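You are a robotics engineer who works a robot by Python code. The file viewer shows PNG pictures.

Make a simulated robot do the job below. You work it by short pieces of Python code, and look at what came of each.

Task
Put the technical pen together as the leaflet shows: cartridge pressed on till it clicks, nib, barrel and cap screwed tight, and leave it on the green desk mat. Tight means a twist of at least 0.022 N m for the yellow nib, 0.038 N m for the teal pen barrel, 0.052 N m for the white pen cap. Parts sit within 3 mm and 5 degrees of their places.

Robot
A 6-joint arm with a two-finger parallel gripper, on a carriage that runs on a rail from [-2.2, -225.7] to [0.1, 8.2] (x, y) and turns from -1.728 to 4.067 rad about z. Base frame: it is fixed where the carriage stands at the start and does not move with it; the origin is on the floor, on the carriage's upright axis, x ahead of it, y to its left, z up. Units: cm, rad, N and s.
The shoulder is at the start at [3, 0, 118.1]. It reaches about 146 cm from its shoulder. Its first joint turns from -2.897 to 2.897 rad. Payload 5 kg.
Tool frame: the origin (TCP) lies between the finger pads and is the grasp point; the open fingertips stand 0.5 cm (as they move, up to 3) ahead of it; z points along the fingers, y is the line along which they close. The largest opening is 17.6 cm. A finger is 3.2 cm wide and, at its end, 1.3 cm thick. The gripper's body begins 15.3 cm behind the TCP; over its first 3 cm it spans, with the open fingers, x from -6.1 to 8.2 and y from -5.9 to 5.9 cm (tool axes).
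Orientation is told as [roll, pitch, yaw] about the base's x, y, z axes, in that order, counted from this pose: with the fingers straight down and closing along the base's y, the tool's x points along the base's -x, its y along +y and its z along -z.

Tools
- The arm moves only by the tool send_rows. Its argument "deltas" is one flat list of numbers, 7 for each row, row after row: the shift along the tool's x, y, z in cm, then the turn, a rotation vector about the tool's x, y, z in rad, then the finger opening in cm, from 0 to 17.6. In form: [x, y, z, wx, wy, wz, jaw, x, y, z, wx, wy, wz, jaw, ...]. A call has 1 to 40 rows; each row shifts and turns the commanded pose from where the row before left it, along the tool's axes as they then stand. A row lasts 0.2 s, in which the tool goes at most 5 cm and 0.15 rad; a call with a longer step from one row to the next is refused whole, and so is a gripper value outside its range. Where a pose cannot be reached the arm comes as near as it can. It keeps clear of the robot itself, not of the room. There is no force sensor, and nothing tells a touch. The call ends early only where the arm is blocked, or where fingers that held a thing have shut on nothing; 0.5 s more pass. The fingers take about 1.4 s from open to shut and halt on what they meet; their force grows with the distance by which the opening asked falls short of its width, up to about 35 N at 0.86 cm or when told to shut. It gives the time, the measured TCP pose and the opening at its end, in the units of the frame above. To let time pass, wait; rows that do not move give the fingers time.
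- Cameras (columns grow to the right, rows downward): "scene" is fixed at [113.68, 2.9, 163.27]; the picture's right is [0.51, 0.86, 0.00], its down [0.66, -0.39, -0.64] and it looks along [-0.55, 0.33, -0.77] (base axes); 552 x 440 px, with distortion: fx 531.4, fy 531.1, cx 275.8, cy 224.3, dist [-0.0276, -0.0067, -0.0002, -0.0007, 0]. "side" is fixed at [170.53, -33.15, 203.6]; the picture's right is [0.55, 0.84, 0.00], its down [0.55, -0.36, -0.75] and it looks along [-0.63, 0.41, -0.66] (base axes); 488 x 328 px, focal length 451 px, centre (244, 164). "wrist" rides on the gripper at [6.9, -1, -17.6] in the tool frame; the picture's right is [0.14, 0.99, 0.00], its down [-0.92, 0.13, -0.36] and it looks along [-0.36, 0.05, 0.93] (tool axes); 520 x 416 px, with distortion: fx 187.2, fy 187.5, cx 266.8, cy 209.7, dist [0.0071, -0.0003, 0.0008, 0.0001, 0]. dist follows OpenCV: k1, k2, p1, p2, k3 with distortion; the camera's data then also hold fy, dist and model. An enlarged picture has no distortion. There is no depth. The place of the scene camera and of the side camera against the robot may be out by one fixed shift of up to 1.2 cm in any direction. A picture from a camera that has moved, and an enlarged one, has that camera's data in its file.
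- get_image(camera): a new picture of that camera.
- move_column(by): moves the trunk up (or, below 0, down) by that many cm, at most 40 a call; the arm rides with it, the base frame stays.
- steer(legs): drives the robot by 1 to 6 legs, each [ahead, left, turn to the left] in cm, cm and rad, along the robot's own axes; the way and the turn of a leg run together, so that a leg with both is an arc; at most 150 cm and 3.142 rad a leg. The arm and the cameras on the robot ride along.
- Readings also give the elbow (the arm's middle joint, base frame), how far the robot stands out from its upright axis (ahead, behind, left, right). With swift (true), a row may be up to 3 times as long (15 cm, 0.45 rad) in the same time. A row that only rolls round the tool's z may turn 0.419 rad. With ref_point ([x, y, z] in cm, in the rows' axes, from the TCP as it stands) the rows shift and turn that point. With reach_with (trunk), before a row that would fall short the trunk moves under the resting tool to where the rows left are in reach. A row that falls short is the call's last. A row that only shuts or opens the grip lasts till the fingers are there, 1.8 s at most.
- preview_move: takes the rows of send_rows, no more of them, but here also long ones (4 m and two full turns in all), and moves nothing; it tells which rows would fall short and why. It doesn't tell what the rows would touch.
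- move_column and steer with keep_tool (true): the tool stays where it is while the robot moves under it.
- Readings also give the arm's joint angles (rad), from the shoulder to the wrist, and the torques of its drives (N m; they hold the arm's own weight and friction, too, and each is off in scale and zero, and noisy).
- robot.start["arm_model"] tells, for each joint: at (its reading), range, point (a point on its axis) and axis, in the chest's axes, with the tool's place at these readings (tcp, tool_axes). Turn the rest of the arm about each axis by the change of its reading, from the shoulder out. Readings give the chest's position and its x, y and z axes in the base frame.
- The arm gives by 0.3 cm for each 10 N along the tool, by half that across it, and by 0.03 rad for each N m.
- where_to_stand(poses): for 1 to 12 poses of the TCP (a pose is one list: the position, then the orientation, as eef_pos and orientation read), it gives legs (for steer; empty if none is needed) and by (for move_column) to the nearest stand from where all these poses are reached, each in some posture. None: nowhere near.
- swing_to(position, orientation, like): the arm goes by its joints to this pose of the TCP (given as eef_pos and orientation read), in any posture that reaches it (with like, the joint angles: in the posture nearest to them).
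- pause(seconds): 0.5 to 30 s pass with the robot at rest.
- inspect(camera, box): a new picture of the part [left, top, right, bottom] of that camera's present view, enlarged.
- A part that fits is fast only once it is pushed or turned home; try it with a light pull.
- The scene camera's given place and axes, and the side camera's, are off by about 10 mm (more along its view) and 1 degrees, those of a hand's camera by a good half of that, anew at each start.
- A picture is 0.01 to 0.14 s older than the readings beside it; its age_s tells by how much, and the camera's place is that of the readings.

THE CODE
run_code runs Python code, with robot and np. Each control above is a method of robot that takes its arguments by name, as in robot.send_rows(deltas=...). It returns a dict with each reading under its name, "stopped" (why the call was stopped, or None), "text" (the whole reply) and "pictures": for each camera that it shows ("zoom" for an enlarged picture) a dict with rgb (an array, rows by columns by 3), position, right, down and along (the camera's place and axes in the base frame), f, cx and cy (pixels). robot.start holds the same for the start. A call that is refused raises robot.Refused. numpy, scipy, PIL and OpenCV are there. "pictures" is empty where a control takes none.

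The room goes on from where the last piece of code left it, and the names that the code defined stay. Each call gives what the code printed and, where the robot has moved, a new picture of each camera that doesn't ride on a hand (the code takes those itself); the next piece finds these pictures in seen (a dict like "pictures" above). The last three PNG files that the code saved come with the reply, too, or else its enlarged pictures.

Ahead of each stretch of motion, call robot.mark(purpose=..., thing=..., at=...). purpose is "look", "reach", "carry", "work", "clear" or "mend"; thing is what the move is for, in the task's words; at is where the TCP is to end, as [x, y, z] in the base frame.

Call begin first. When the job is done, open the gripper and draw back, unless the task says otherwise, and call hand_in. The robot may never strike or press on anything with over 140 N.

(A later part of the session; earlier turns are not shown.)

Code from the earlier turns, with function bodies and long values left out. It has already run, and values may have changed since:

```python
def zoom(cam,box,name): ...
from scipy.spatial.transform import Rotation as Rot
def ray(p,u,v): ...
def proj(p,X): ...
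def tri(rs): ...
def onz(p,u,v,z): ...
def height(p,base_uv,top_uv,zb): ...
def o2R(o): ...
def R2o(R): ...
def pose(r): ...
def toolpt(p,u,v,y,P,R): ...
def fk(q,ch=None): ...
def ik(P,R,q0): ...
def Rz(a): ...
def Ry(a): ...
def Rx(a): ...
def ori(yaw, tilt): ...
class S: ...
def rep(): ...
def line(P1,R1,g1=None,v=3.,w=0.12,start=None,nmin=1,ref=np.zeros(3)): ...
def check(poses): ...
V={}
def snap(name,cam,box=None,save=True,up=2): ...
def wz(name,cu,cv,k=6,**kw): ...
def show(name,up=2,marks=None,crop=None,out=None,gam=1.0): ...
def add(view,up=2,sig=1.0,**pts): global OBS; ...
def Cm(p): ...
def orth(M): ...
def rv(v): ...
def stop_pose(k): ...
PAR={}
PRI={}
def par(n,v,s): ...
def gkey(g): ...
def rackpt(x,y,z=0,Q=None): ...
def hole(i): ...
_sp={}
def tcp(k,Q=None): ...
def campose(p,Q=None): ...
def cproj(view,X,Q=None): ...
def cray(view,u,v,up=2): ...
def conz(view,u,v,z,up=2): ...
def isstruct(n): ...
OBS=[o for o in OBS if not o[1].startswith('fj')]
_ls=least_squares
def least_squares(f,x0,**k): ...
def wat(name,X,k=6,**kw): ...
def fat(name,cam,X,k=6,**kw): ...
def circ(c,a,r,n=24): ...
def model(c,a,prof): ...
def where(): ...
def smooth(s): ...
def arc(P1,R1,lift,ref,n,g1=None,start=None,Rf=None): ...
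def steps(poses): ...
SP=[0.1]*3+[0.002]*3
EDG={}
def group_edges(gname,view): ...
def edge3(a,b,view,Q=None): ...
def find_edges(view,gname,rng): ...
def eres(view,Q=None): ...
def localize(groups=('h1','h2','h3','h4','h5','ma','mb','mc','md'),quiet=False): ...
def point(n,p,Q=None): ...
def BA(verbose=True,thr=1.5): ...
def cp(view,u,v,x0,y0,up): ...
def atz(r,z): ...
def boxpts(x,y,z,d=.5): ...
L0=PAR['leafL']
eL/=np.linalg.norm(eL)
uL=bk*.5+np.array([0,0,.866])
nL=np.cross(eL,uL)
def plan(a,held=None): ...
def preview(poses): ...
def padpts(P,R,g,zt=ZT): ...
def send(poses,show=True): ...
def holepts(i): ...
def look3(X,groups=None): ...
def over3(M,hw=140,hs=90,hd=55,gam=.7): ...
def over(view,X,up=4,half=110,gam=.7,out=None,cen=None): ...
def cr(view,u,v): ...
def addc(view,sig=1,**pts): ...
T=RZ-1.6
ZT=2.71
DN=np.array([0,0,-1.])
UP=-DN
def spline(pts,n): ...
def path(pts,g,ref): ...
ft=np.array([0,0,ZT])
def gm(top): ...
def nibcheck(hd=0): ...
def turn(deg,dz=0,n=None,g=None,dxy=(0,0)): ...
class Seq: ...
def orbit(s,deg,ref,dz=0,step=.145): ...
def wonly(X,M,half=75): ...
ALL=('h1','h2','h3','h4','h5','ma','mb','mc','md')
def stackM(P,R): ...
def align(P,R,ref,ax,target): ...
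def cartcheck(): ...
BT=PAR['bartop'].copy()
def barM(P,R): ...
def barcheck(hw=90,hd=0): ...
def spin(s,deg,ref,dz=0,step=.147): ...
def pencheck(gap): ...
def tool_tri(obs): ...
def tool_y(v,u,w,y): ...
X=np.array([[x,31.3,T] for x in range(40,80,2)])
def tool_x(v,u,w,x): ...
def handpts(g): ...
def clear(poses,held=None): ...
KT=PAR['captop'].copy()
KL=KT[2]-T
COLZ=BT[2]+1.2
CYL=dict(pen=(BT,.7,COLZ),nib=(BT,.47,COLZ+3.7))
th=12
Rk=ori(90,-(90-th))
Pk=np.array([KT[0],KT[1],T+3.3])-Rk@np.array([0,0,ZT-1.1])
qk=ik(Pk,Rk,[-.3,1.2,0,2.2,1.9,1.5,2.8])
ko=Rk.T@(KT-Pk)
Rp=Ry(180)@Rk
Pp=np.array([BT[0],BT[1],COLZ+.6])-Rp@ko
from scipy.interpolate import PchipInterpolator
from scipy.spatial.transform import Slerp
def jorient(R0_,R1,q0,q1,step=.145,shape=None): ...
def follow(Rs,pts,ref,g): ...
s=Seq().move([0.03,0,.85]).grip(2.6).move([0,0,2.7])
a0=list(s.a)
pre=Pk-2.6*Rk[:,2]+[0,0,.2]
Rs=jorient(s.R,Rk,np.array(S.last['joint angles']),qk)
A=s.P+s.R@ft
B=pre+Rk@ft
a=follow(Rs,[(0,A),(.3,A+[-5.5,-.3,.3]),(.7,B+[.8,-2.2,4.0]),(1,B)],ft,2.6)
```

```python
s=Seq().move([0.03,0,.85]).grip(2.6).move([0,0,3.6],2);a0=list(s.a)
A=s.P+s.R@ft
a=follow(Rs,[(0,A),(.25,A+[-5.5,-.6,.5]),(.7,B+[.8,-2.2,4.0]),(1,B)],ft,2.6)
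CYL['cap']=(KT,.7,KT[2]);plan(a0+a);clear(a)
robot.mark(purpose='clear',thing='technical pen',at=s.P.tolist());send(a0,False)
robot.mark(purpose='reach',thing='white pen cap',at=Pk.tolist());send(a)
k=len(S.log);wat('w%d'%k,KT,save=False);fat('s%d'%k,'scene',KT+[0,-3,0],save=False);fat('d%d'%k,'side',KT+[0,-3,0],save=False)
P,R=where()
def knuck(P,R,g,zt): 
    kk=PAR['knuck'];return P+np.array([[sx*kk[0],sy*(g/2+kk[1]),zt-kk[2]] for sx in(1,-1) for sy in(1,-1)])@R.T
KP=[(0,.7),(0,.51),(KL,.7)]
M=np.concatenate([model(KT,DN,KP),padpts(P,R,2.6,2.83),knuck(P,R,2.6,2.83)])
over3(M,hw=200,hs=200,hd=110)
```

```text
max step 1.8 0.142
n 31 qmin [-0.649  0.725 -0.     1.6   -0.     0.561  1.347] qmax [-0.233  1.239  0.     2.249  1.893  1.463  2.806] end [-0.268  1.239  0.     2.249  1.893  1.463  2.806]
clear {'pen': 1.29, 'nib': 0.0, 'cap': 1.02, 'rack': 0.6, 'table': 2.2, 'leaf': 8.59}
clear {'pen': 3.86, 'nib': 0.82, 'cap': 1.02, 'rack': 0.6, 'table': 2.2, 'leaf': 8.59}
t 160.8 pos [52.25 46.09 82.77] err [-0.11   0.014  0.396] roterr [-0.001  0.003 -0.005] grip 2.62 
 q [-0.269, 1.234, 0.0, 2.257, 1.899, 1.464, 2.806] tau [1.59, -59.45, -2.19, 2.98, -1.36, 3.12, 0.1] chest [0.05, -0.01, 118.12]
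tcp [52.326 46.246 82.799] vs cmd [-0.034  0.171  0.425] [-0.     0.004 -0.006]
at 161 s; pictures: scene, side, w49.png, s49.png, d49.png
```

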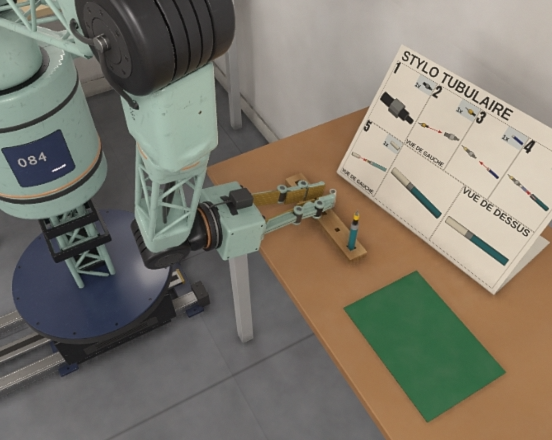

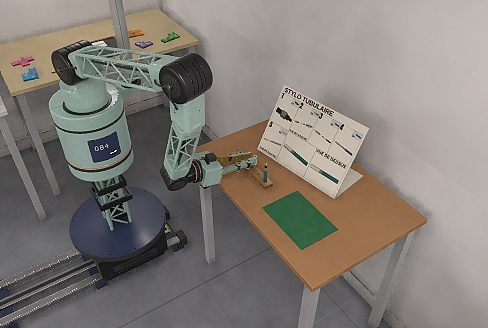

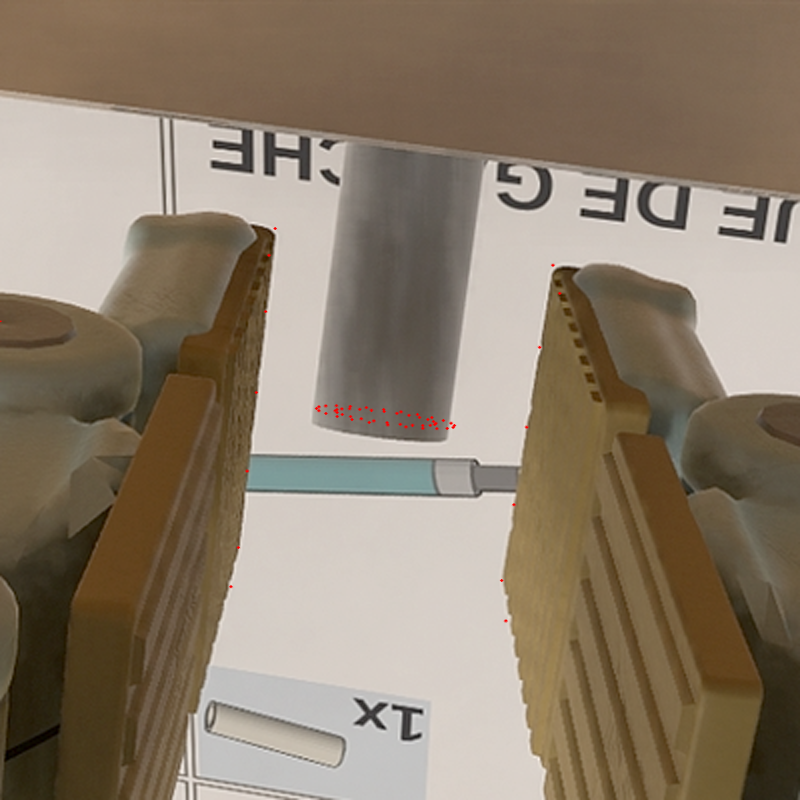

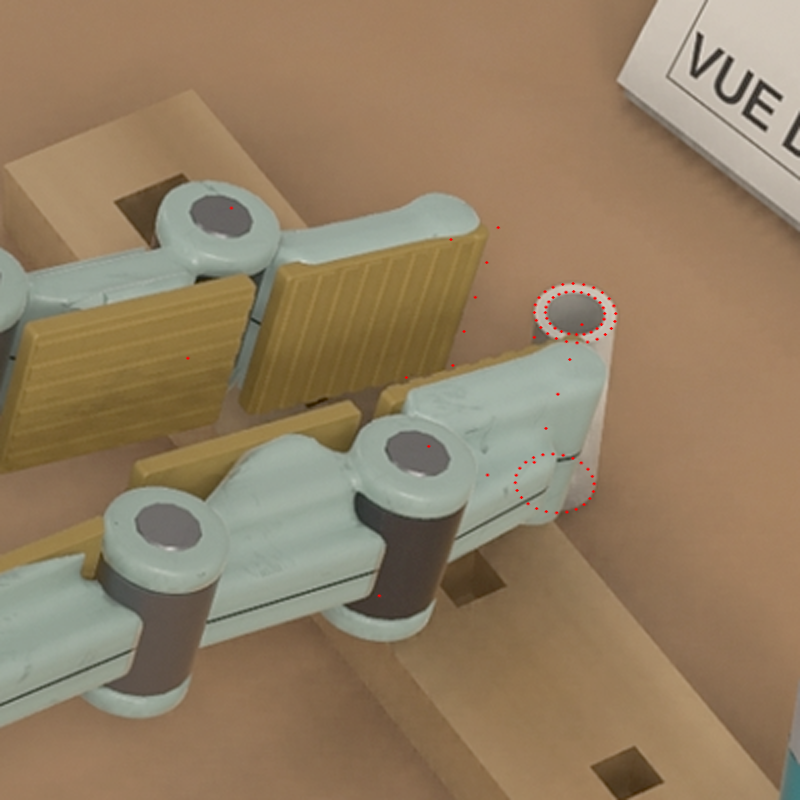

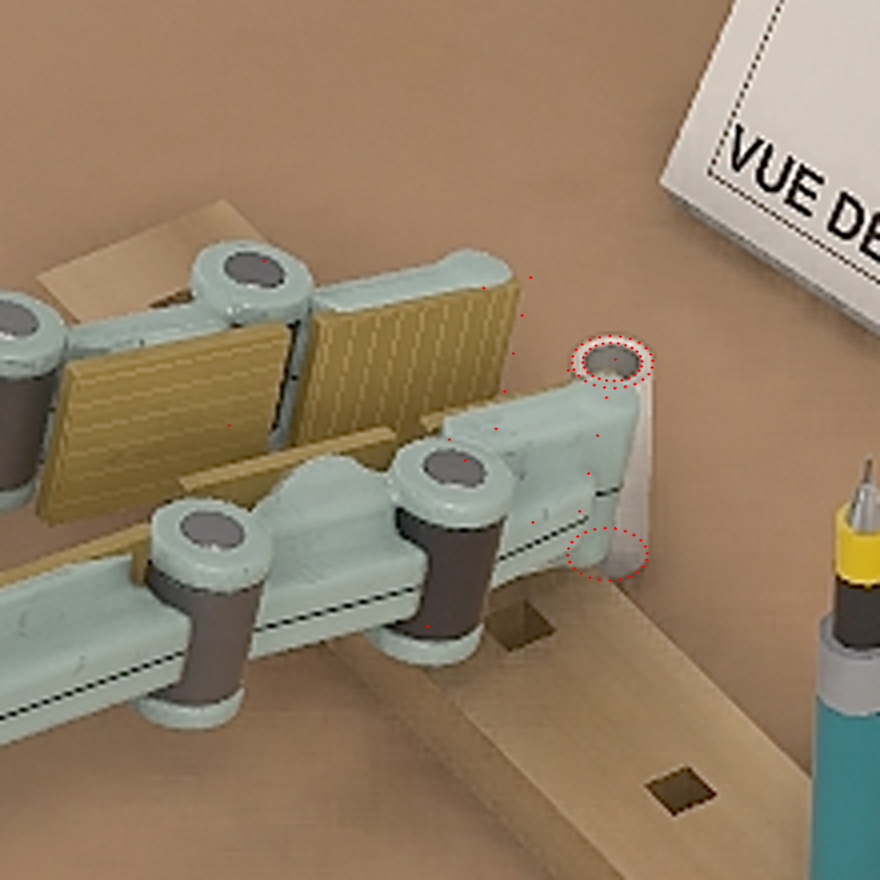

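```python
def solve_stop(extra=(),edges=True):
    k=len(S.log);key='stop%d'%k;par(key,[0]*6,SP);_sp.clear();tcp(k)
    ob=[o for o in OBS if V[o[0]]['stop']==k];ev=[v for v in EDG if V[v]['stop']==k] if edges else []
    def fn(x):
        Q=dict(PAR);Q[key]=x[:6];Q['gy%d'%k]=np.array([x[6],x[6]])
        return np.concatenate([(cproj(o[0],point(o[1],V[o[0]],Q),Q)[0]-o[2:4])/(.5*o[4]) for o in ob]+[eres(v,Q) for v in ev]+[x[:6]/np.array(SP),x[6:]/.05])
    s=_ls(fn,np.r_[PAR[key],0],x_scale=SP+[.05]);PAR[key]=s.x[:6];print('res',s.fun[:2*len(ob)].round(1),'corr',s.x.round(4));return where()
addc('s49',fkmp=(221,216),fkmm=(417,453));addc('d49',fkmp=(254,269),fkmm=(454,468));addc('w49',captop=(381,432))
P,R=solve_stop()
P1=S.P+(Pk-P)+[0,0,.03];R1=Rk@R.T@S.R
send(line(P1,R1,v=.8)+[(P1,R1,S.g),(P1,R1,.85)])
k=len(S.log);wat('w%d'%k,KT,save=False);fat('s%d'%k,'scene',KT+[0,-3,0],save=False);fat('d%d'%k,'side',KT+[0,-3,0],save=False)
P,R=where()
M=np.concatenate([model(KT,DN,KP),knuck(P,R,1.35,ZT)])
over3(M,hw=150,hs=150,hd=90)
```

```text
res [ 0.7  0.4  0.3  0.9  0.5  0.6  0.3  0.5 -1.  -1.1] corr [-0.043 -0.151 -0.157 -0.002 -0.001 -0.002 -0.019]
tcp [52.283 46.095 82.642] vs cmd [-0.077  0.019  0.268] [-0.002  0.003 -0.008]
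t 162.7 pos [52.18 48.68 81.61] err [-0.257  0.08   0.214] roterr [-0.     0.005  0.001] grip 1.27 
 q [-0.314, 1.25, 0.0, 2.224, 1.923, 1.47, 2.827] tau [2.37, -60.09, -1.05, 4.28, -1.06, 2.93, 0.1] chest [0.04, -0.0, 118.12]
tcp [52.137 48.673 81.605] vs cmd [-0.3    0.073  0.21 ] [0.    0.005 0.001]
at 163 s; pictures: scene, side, w50.png, s50.png, d50.png
```

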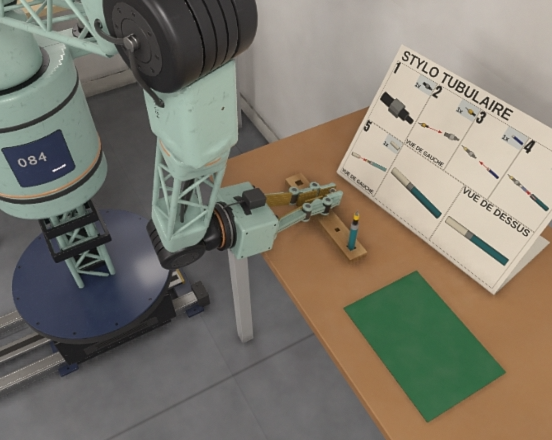

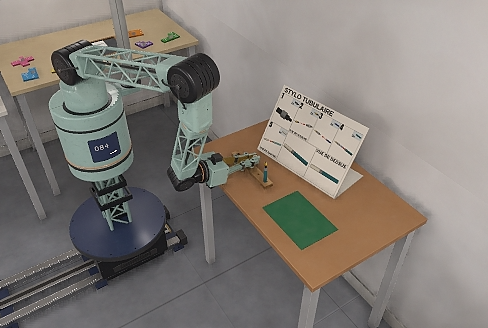

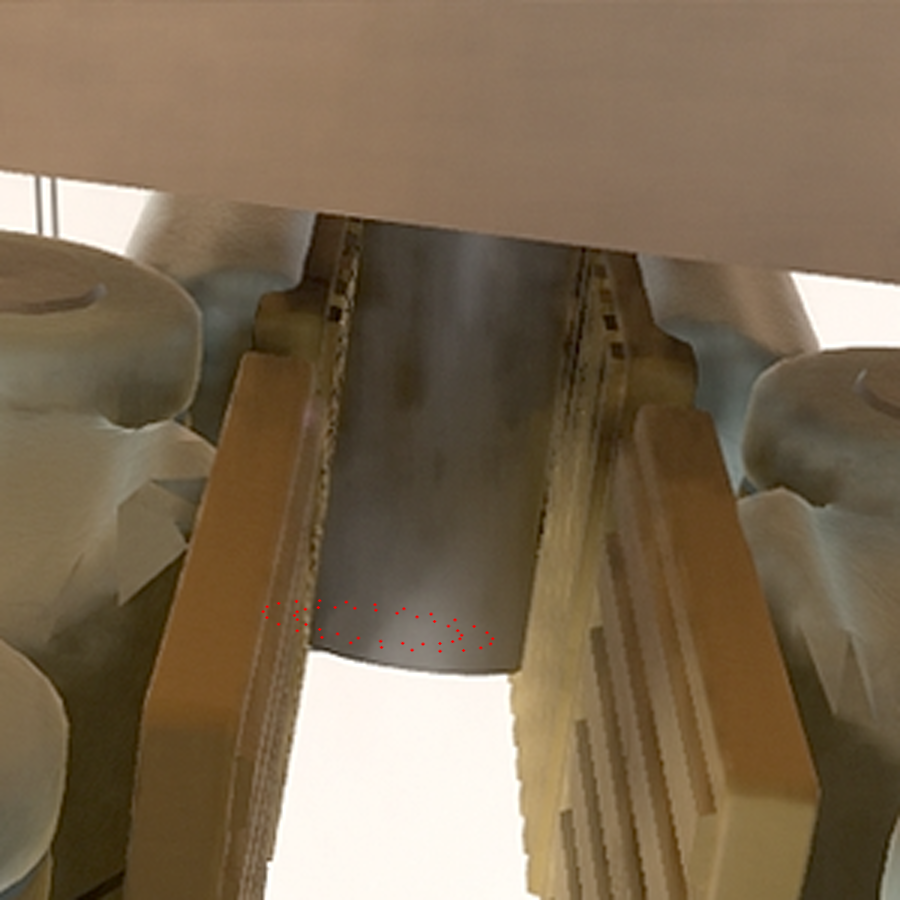

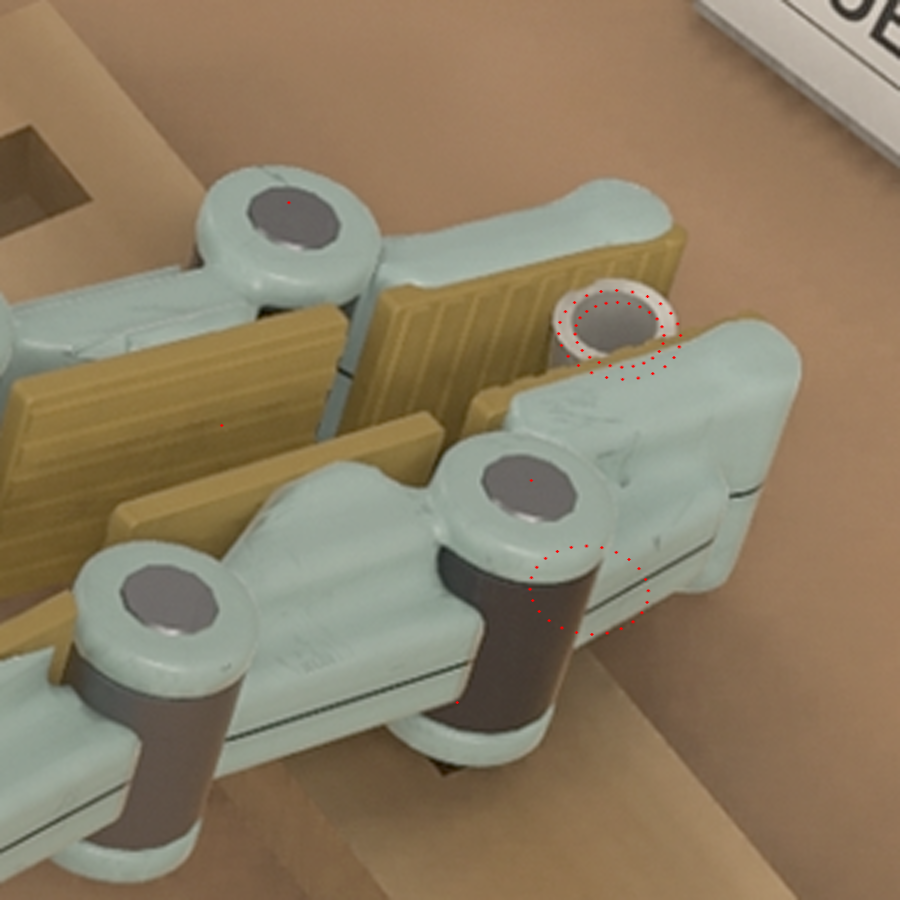

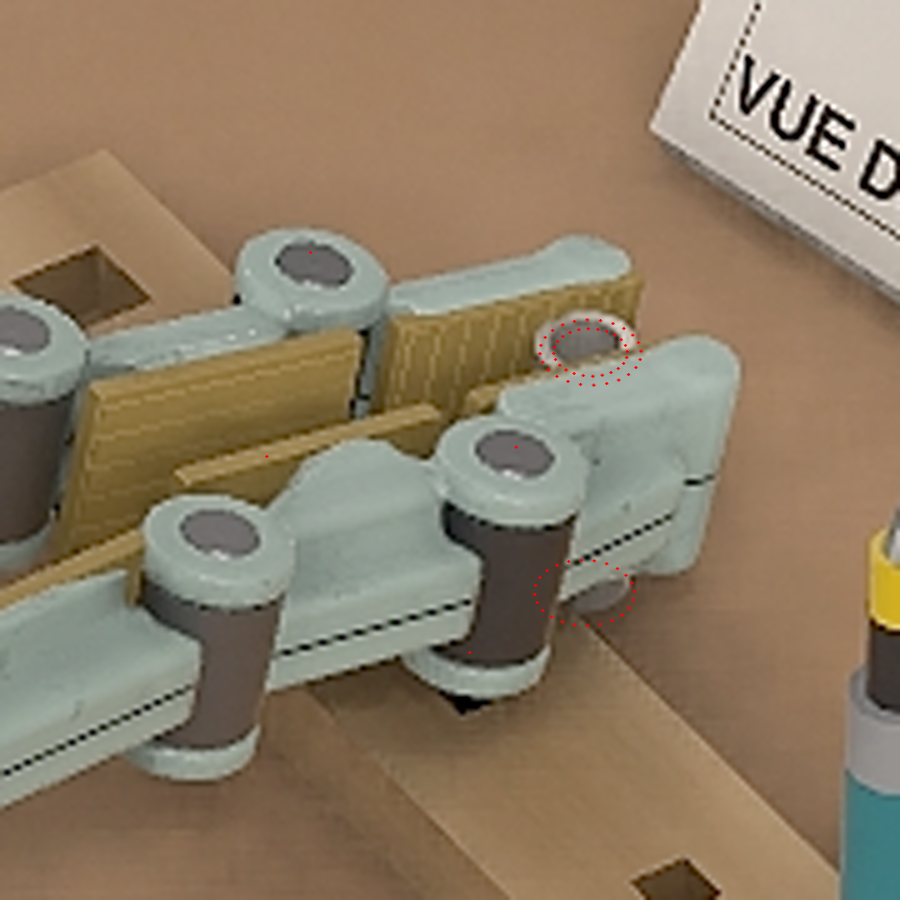

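```python
PAR['k50']=atz(cr('s50',615,323),KT[2]+.01);PRI['k50']=(PAR['k50'].copy(),np.ones(3)*.03)
addc('s50',fkmp=(294,218),fkmm=(530,488));addc('d50',fkmp=(314,264),fkmm=(514,454));addc('w50',k50=(412,657))
P,R=solve_stop()
ko=R.T@(PAR['k50']-P);ka=R.T@DN;print(PAR['k50'],ko,ka);ka[1]=0;ka/=np.linalg.norm(ka)
fat('pen50','scene',BT+[0,0,3],save=False);fat('pend50','side',BT+[0,0,3],save=False);wat('penw50',BT+[0,0,3],save=False)
PENM=[(0,.7),(1.2,.69),(2.6,.47),(3.6,.47),(4.89,.06)]
over('pen50',model(BT,UP,PENM),5,85);over('penw50',model(BT,UP,PENM),2,205)
Rp=ori(-90,90+np.degrees(np.arctan2(ka[2],ka[0])));print(Rp@ka)
Pp=BT+[0,0,4.89+.5]-Rp@ko
qp=ik(Pp,Rp,[-.2,1.3,0,1.9,1.7,1.8,-.1])
s=Seq().move([0,0,.6]).move([0,0,1.6]);A=s.P+s.R@ko;B=Pp+Rp@ko
Rs=jorient(s.R,Rp,np.array(S.last['joint angles']),qp)
a=s.a+follow(Rs,[(0,A),(.3,A+[1,-2,7.5]),(.6,B+[-5.5,0,2.6]),(.85,B+[-.6,0,1.6]),(1,B)],ko,S.g)
CYL.pop('cap');plan(a,model(ko,ka,[(z_,.7) for z_ in np.linspace(0,KL,6)]));print(len(a))
```

```text
res [ 0.1  0.2  0.   0.5  0.7  0.5  0.7  0.4 -0.6 -0.7] corr [ 0.051  0.013 -0.159 -0.001 -0.    -0.001 -0.024]
tcp [52.189 48.686 81.446] vs cmd [-0.248  0.086  0.05 ] [-0.     0.004  0.001]
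[52.189 50.243 82.423] [-1.277 -0.012  1.322] [ 0.979 -0.002  0.206]
[ 0. -0.  1.]
max step 1.6 0.144
n 24 qmin [-0.313  1.15  -0.     1.973  1.748  1.466 -0.112] qmax [-0.199  1.28   0.     2.269  1.925  1.8    2.838] end [-0.202  1.28   0.     1.973  1.748  1.8   -0.112]
clear {'pen': 3.43, 'nib': 0.15, 'rack': 0.58, 'table': 0.56, 'leaf': 6.45}
24
at 163 s; pictures: pen50.png, penw50.png
```

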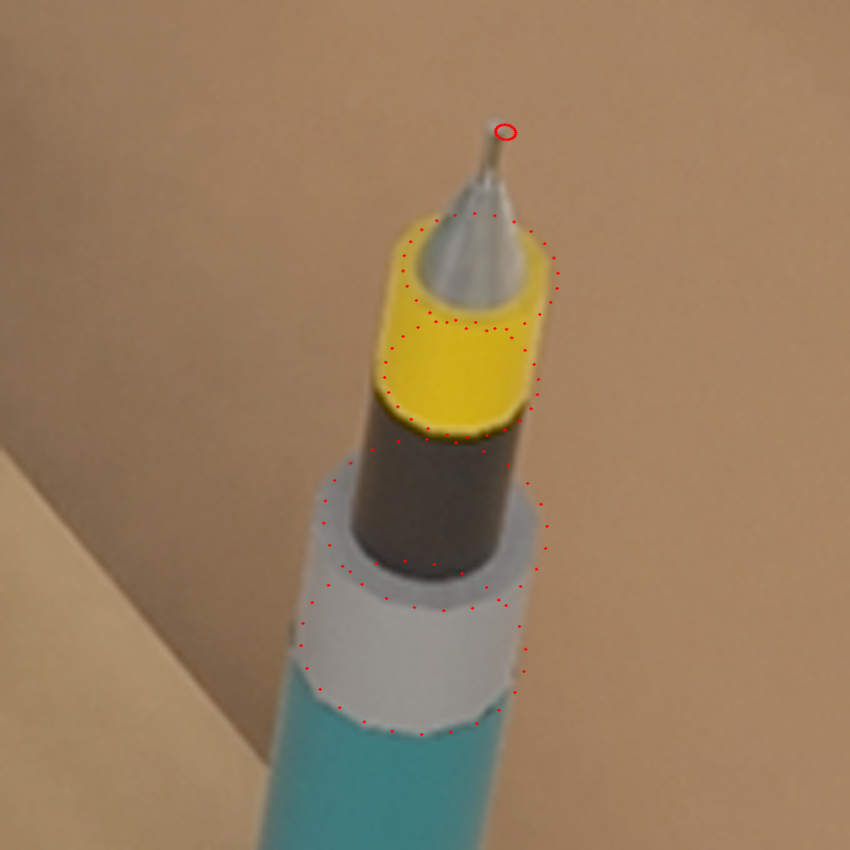

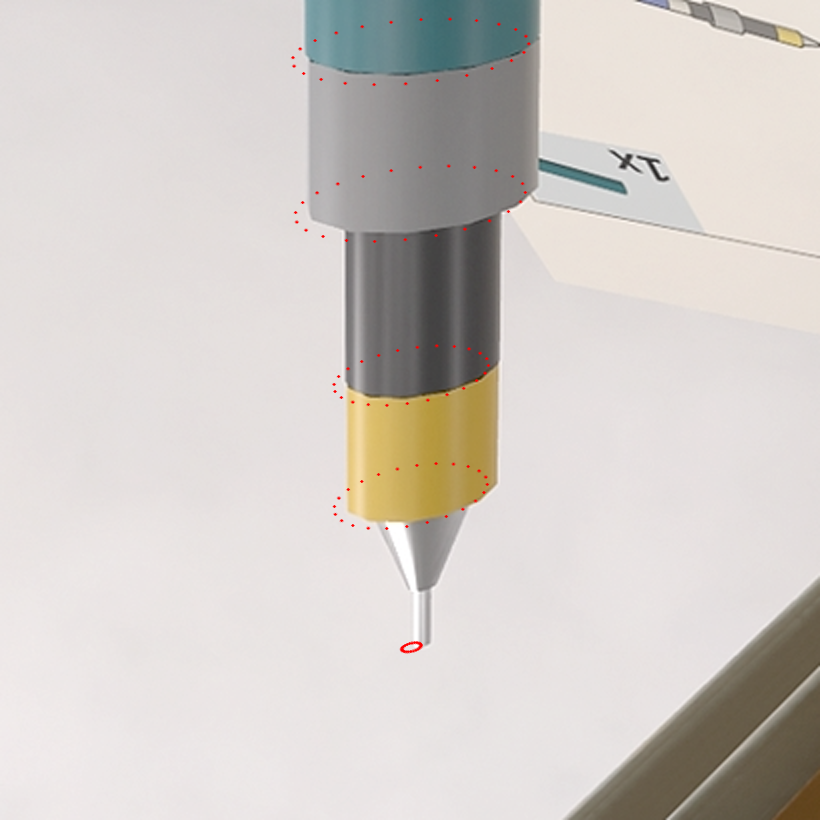

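```python
NT,e=tri([cr('pen50',495,126),cr('penw50',422,643)]);print(NT-BT,e)
d=(NT-BT)*[1,1,0]+np.array([.08,-.05,-.1])
a=[(p+d*(i+1)/len(a),r,g) for i,(p,r,g) in enumerate(a)]
robot.mark(purpose='carry',thing='white pen cap',at=(Pp-[0,0,3.7]).tolist())
send(a)
P,R=look3(NT+[0,0,1],ALL)
def capM(P,R): return np.concatenate([model(P+R@ko,R@ka,KP),model(NT-[0,0,4.89],UP,PENM[1:]),knuck(P,R,1.3,ZT)])
print('mouth-tip',P+R@ko-NT,R@ka)
k=len(S.log);M=capM(P,R);over('w%d'%k,M,2,205,cen=NT+[0,0,1]);over('s%d'%k,M,3,150,cen=NT+[0,-1,1]);over('d%d'%k,M,5,90,cen=NT+[0,-1,1])
```

```text
[-0.09  -0.004  4.846] [0.01, 0.01]
t 167.9 pos [64.34 45.04 92.08] err [-0.19  -0.024  0.107] roterr [ 0.005  0.006 -0.004] grip 1.27 
 q [-0.201, 1.281, 0.0, 1.977, 1.749, 1.806, -0.112] tau [1.52, -65.93, -1.98, -1.44, -0.32, 3.24, 0.14] chest [0.05, -0.0, 118.11]
loc {'h1': (36, 0.02), 'h2': (36, 0.49), 'h4': (18, 0.02), 'h5': (13, 0.01), 'mc': (20, 0.03)} corr [-0.021, -0.0979, -0.0054, -0.0006, -0.0005, 0.0002] sd [0.008 0.023 0.01 ]
tcp [64.41  45.033 92.115] vs cmd [-0.12  -0.031  0.142] [ 0.005  0.005 -0.001]
mouth-tip [-0.043 -0.076  0.594] [ 0.005 -0.005  1.   ]
at 168 s; pictures: scene, side, w51.png, s51.png, d51.png
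```

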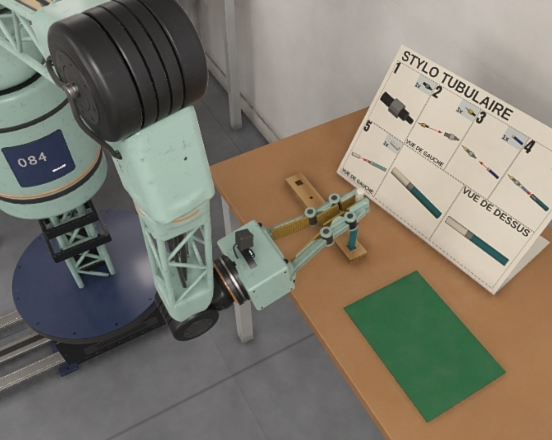

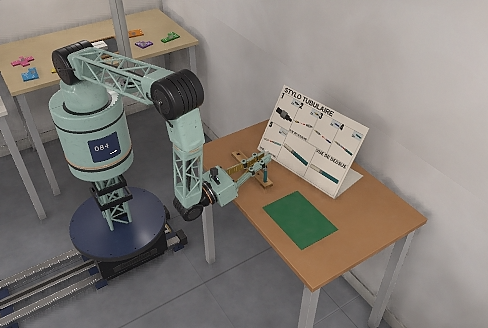

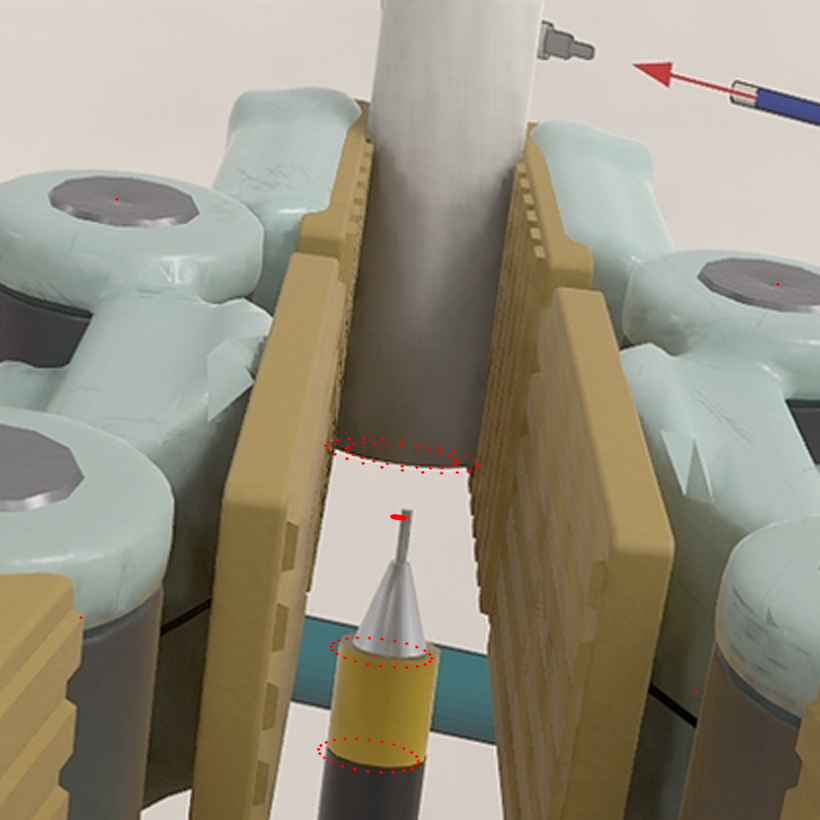

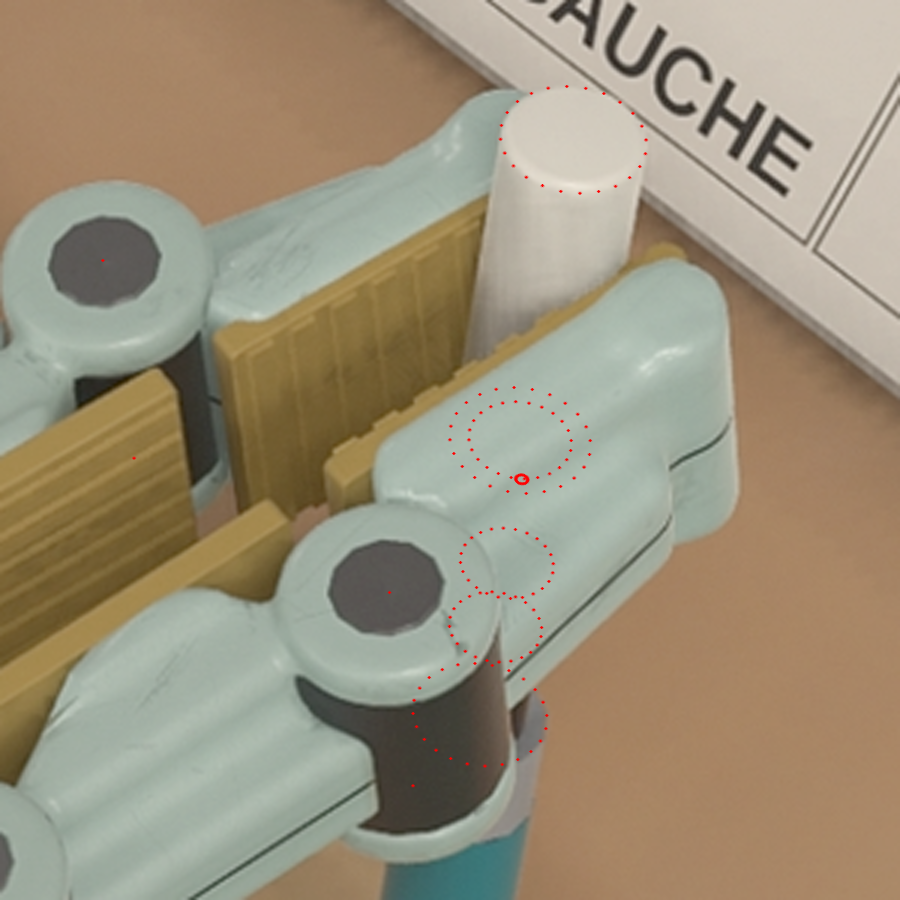

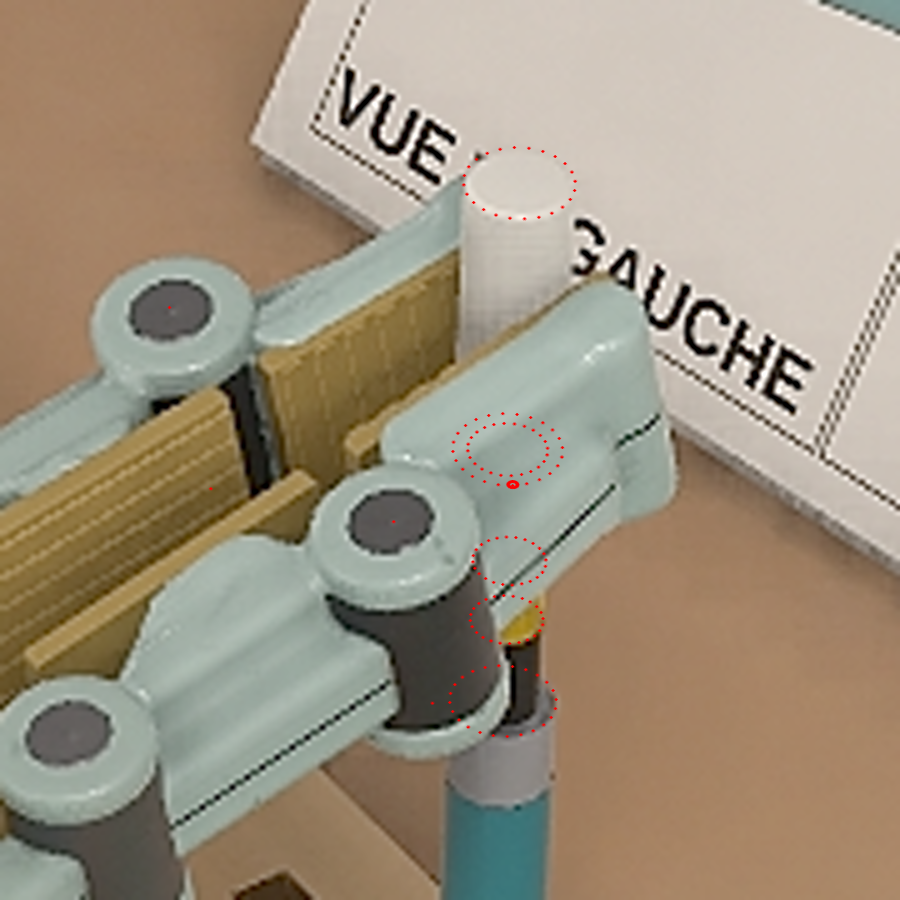

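```python
NT,e=tri([cr('pen50',495,126),cr('w51',407,511)]);print(NT-BT,e)
YT=NT-[0,0,1.29]
P1,R1=align(P,R,ko,-ka,YT+[0,0,.25])
a=[(P1+[0,0,z_],R1,S.g) for z_ in(1.2,.7,.3,0)]
send(a)
def capcheck():
    P,R=look3(YT+[0,0,1],ALL);print('mouth-yellowtop',P+R@ko-YT,R@ka)
    k=len(S.log);M=capM(P,R);over('w%d'%k,M,5,90,cen=P+R@ko);over('s%d'%k,M,3,150,cen=YT+[0,-1,0]);return P,R
P,R=capcheck()
```

```text
[-0.031 -0.059  4.934] [0.01, 0.01]
t 169.1 pos [64.42 45.26 90.64] err [-0.207  0.17   0.206] roterr [0.005 0.005 0.002] grip 1.27 
 q [-0.201, 1.304, 0.0, 1.958, 1.745, 1.803, -0.122] tau [1.96, -67.1, -1.17, 0.72, -0.54, 3.28, 0.26] chest [0.05, -0.0, 118.11]
loc {'h1': (36, 0.01), 'h2': (36, 0.49), 'h5': (10, 0.01), 'mc': (20, 0.02)} corr [-0.1104, 0.102, -0.1461, -0.0001, -0.0002, 0.0013] sd [0.009 0.028 0.01 ]
tcp [64.47  45.101 90.588] vs cmd [-0.158  0.011  0.154] [0.007 0.004 0.   ]
mouth-yellowtop [-0.039  0.044  0.265] [-0.001 -0.002  1.   ]
at 169 s; pictures: scene, side, w52.png, s52.png
```

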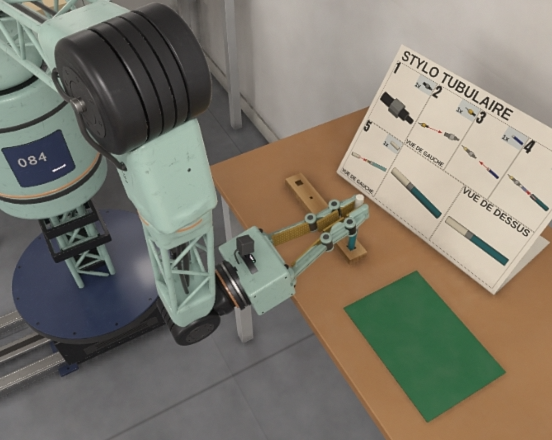

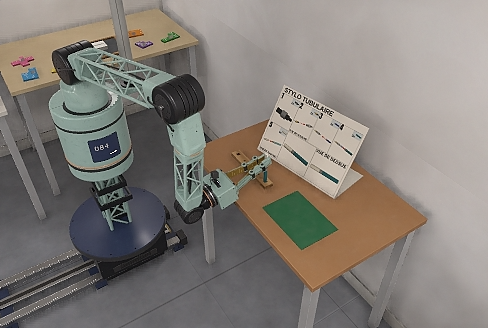

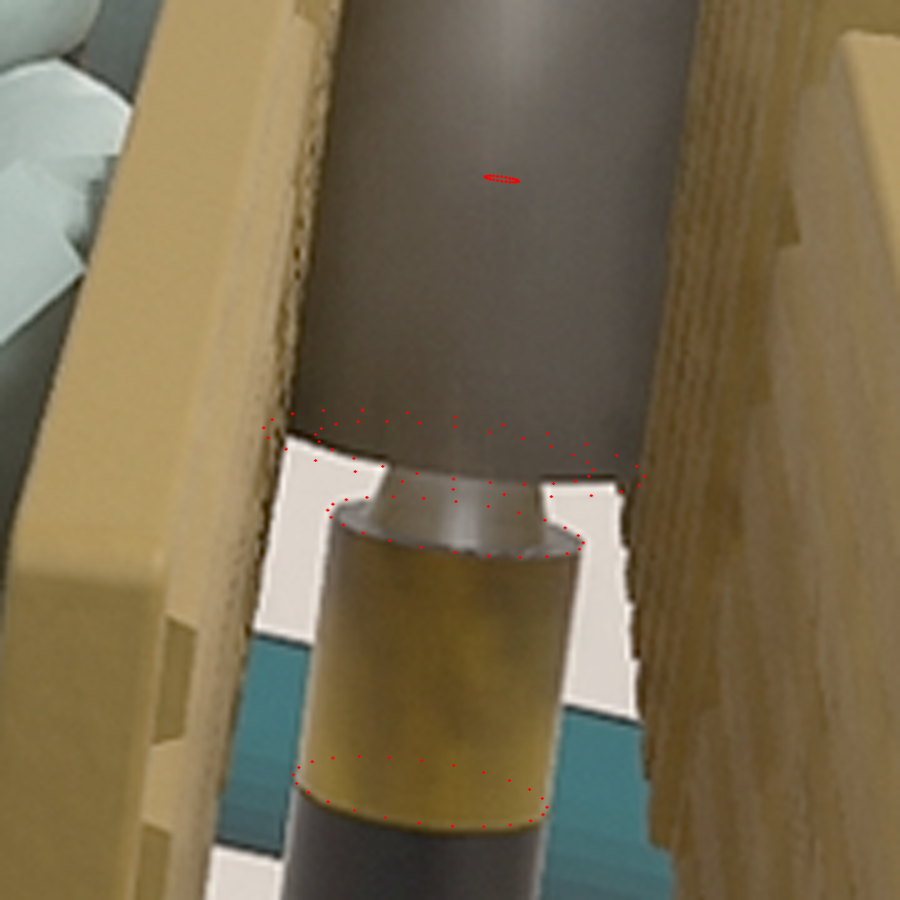

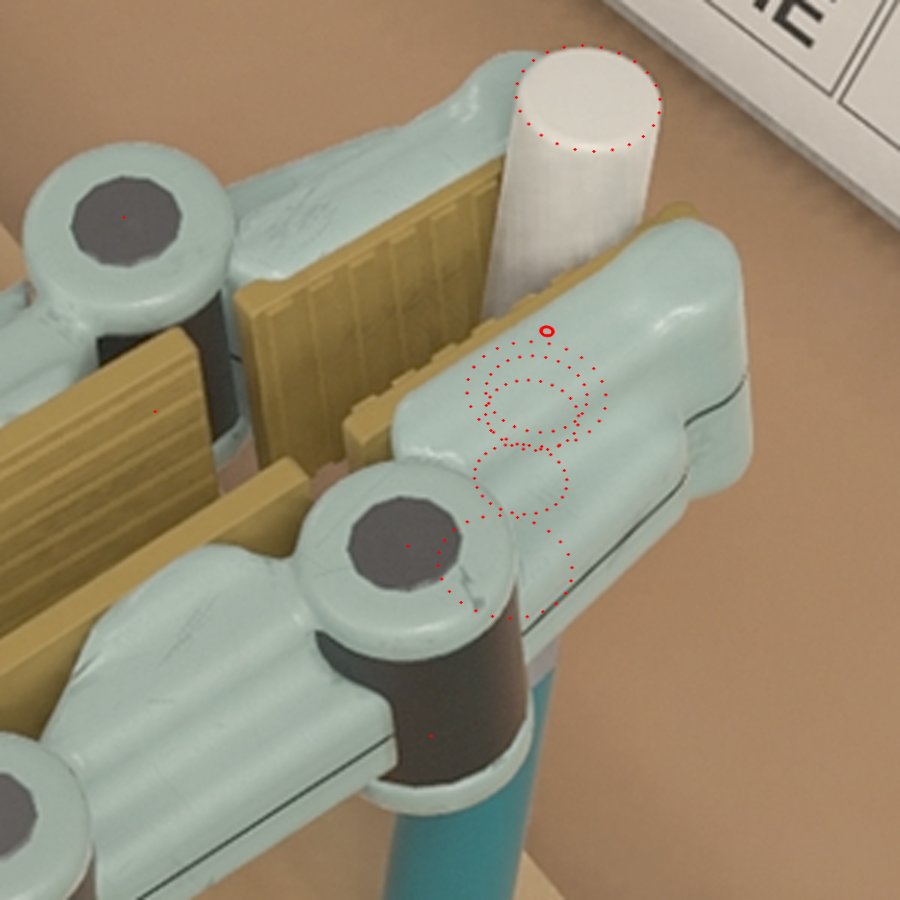

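```python
send(Seq().move([.03,-.035,-.12]).move([0,0,-.42],3).a)
P,R=capcheck()
```

```text
t 170.1 pos [64.41 45.12 90.25] err [-0.247  0.065  0.356] roterr [0.01  0.005 0.003] grip 1.27 
 q [-0.201, 1.312, 0.0, 1.951, 1.744, 1.806, -0.12] tau [2.05, -61.21, -1.42, -1.0, -0.29, 0.78, 0.18] chest [0.02, -0.01, 118.12]
loc {'h1': (36, 0.0), 'h2': (36, 0.38), 'h5': (10, 0.01), 'mc': (20, 0.0)} corr [-0.0952, -0.0952, -0.0257, -0.0004, 0.0002, -0.0007] sd [0.009 0.029 0.01 ]
tcp [64.529 45.056 90.214] vs cmd [-0.129  0.001  0.32 ] [0.01  0.005 0.   ]
mouth-yellowtop [ 0.019  0.001 -0.105] [-0.    -0.004  1.   ]
at 170 s; pictures: scene, side, w53.png, s53.png
```

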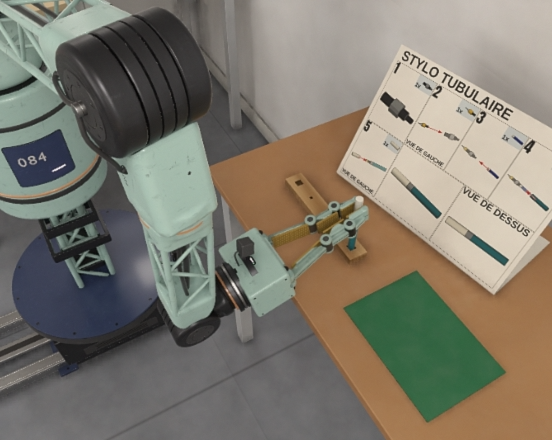

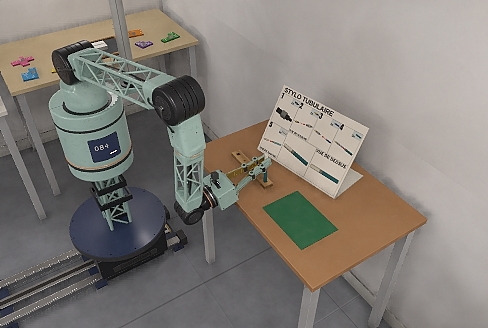

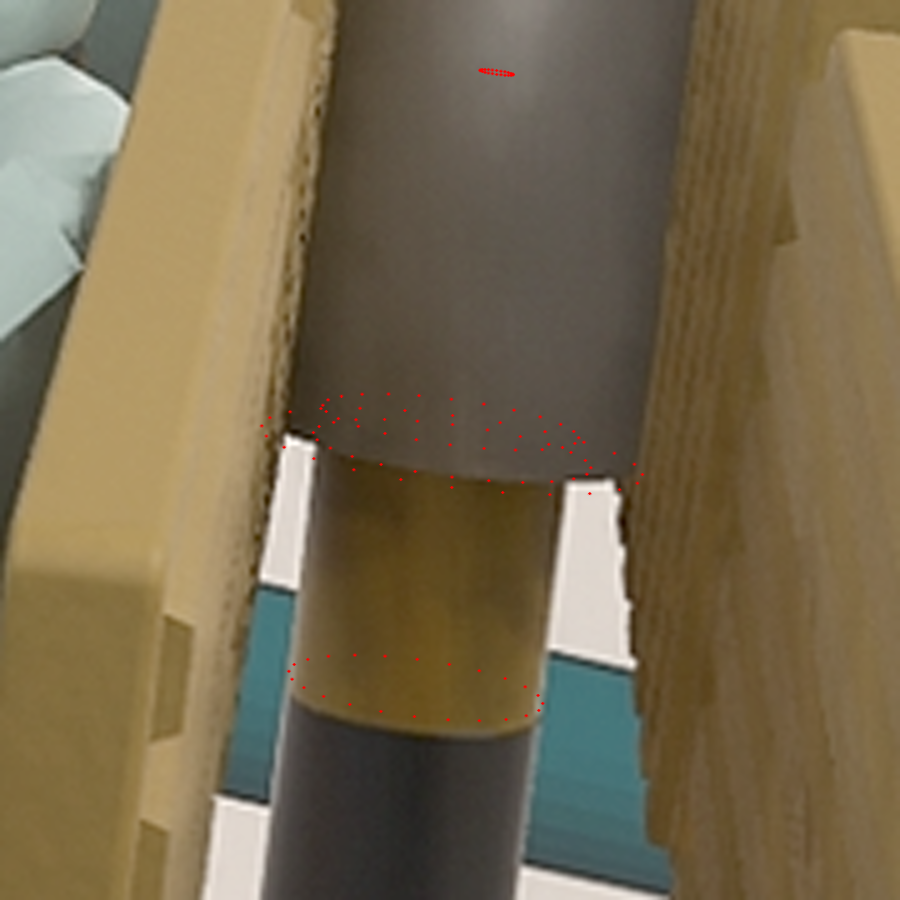

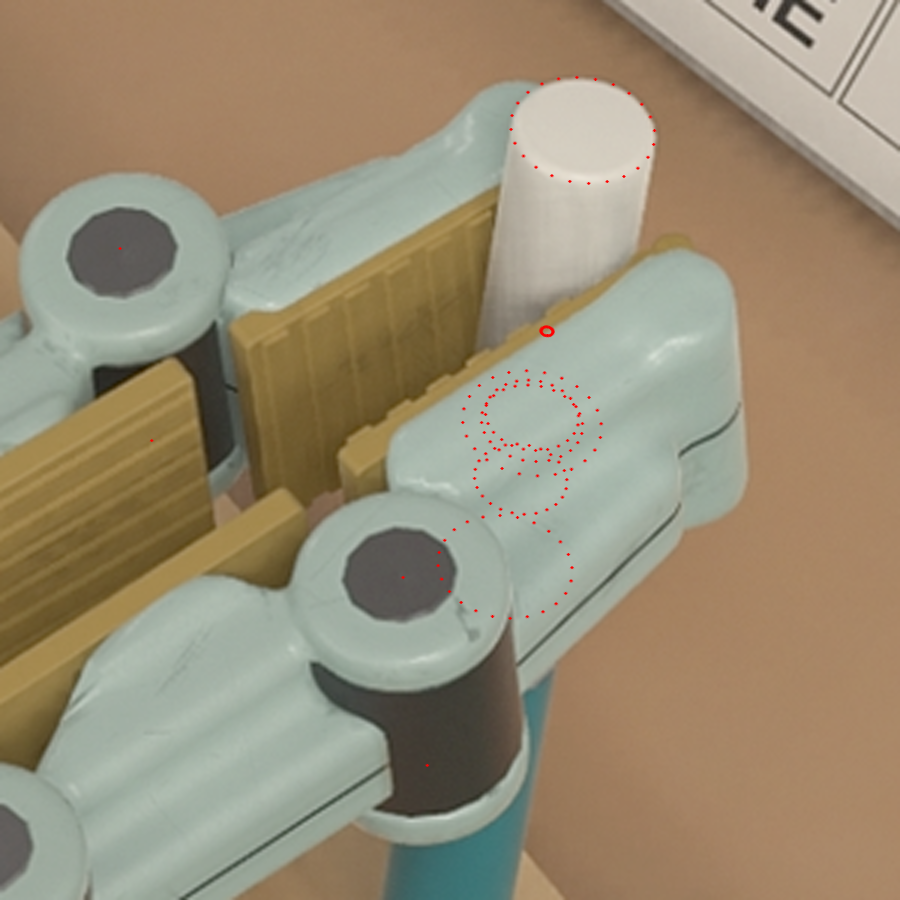

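```python
robot.mark(purpose='mend',thing='white pen cap',at=(P-[0,0,1.6]).tolist())
send(Seq().move([0,0,.42]).move([-.05,0,0]).move([0,0,-.45],3).a)
P,R=capcheck()
```

```text
t 171.4 pos [64.5  45.05 89.95] err [-0.107 -0.005  0.086] roterr [-0.001  0.003 -0.002] grip 1.27 
 q [-0.201, 1.309, 0.0, 1.953, 1.744, 1.794, -0.124] tau [1.95, -66.95, -2.21, 0.02, -0.7, 3.26, -0.01] chest [0.04, -0.0, 118.11]
loc {'h1': (36, 0.13), 'h2': (36, 0.45), 'h5': (11, 0.22), 'mc': (20, 0.03)} corr [0.0746, 0.0667, 0.0224, 0.0003, -0.0014, 0.0002] sd [0.009 0.027 0.01 ]
tcp [64.548 45.079 90.038] vs cmd [-0.059  0.024  0.174] [-0.002  0.002  0.   ]
mouth-yellowtop [ 0.041  0.013 -0.299] [-0.003  0.007  1.   ]
at 171 s; pictures: scene, side, w54.png, s54.png
```

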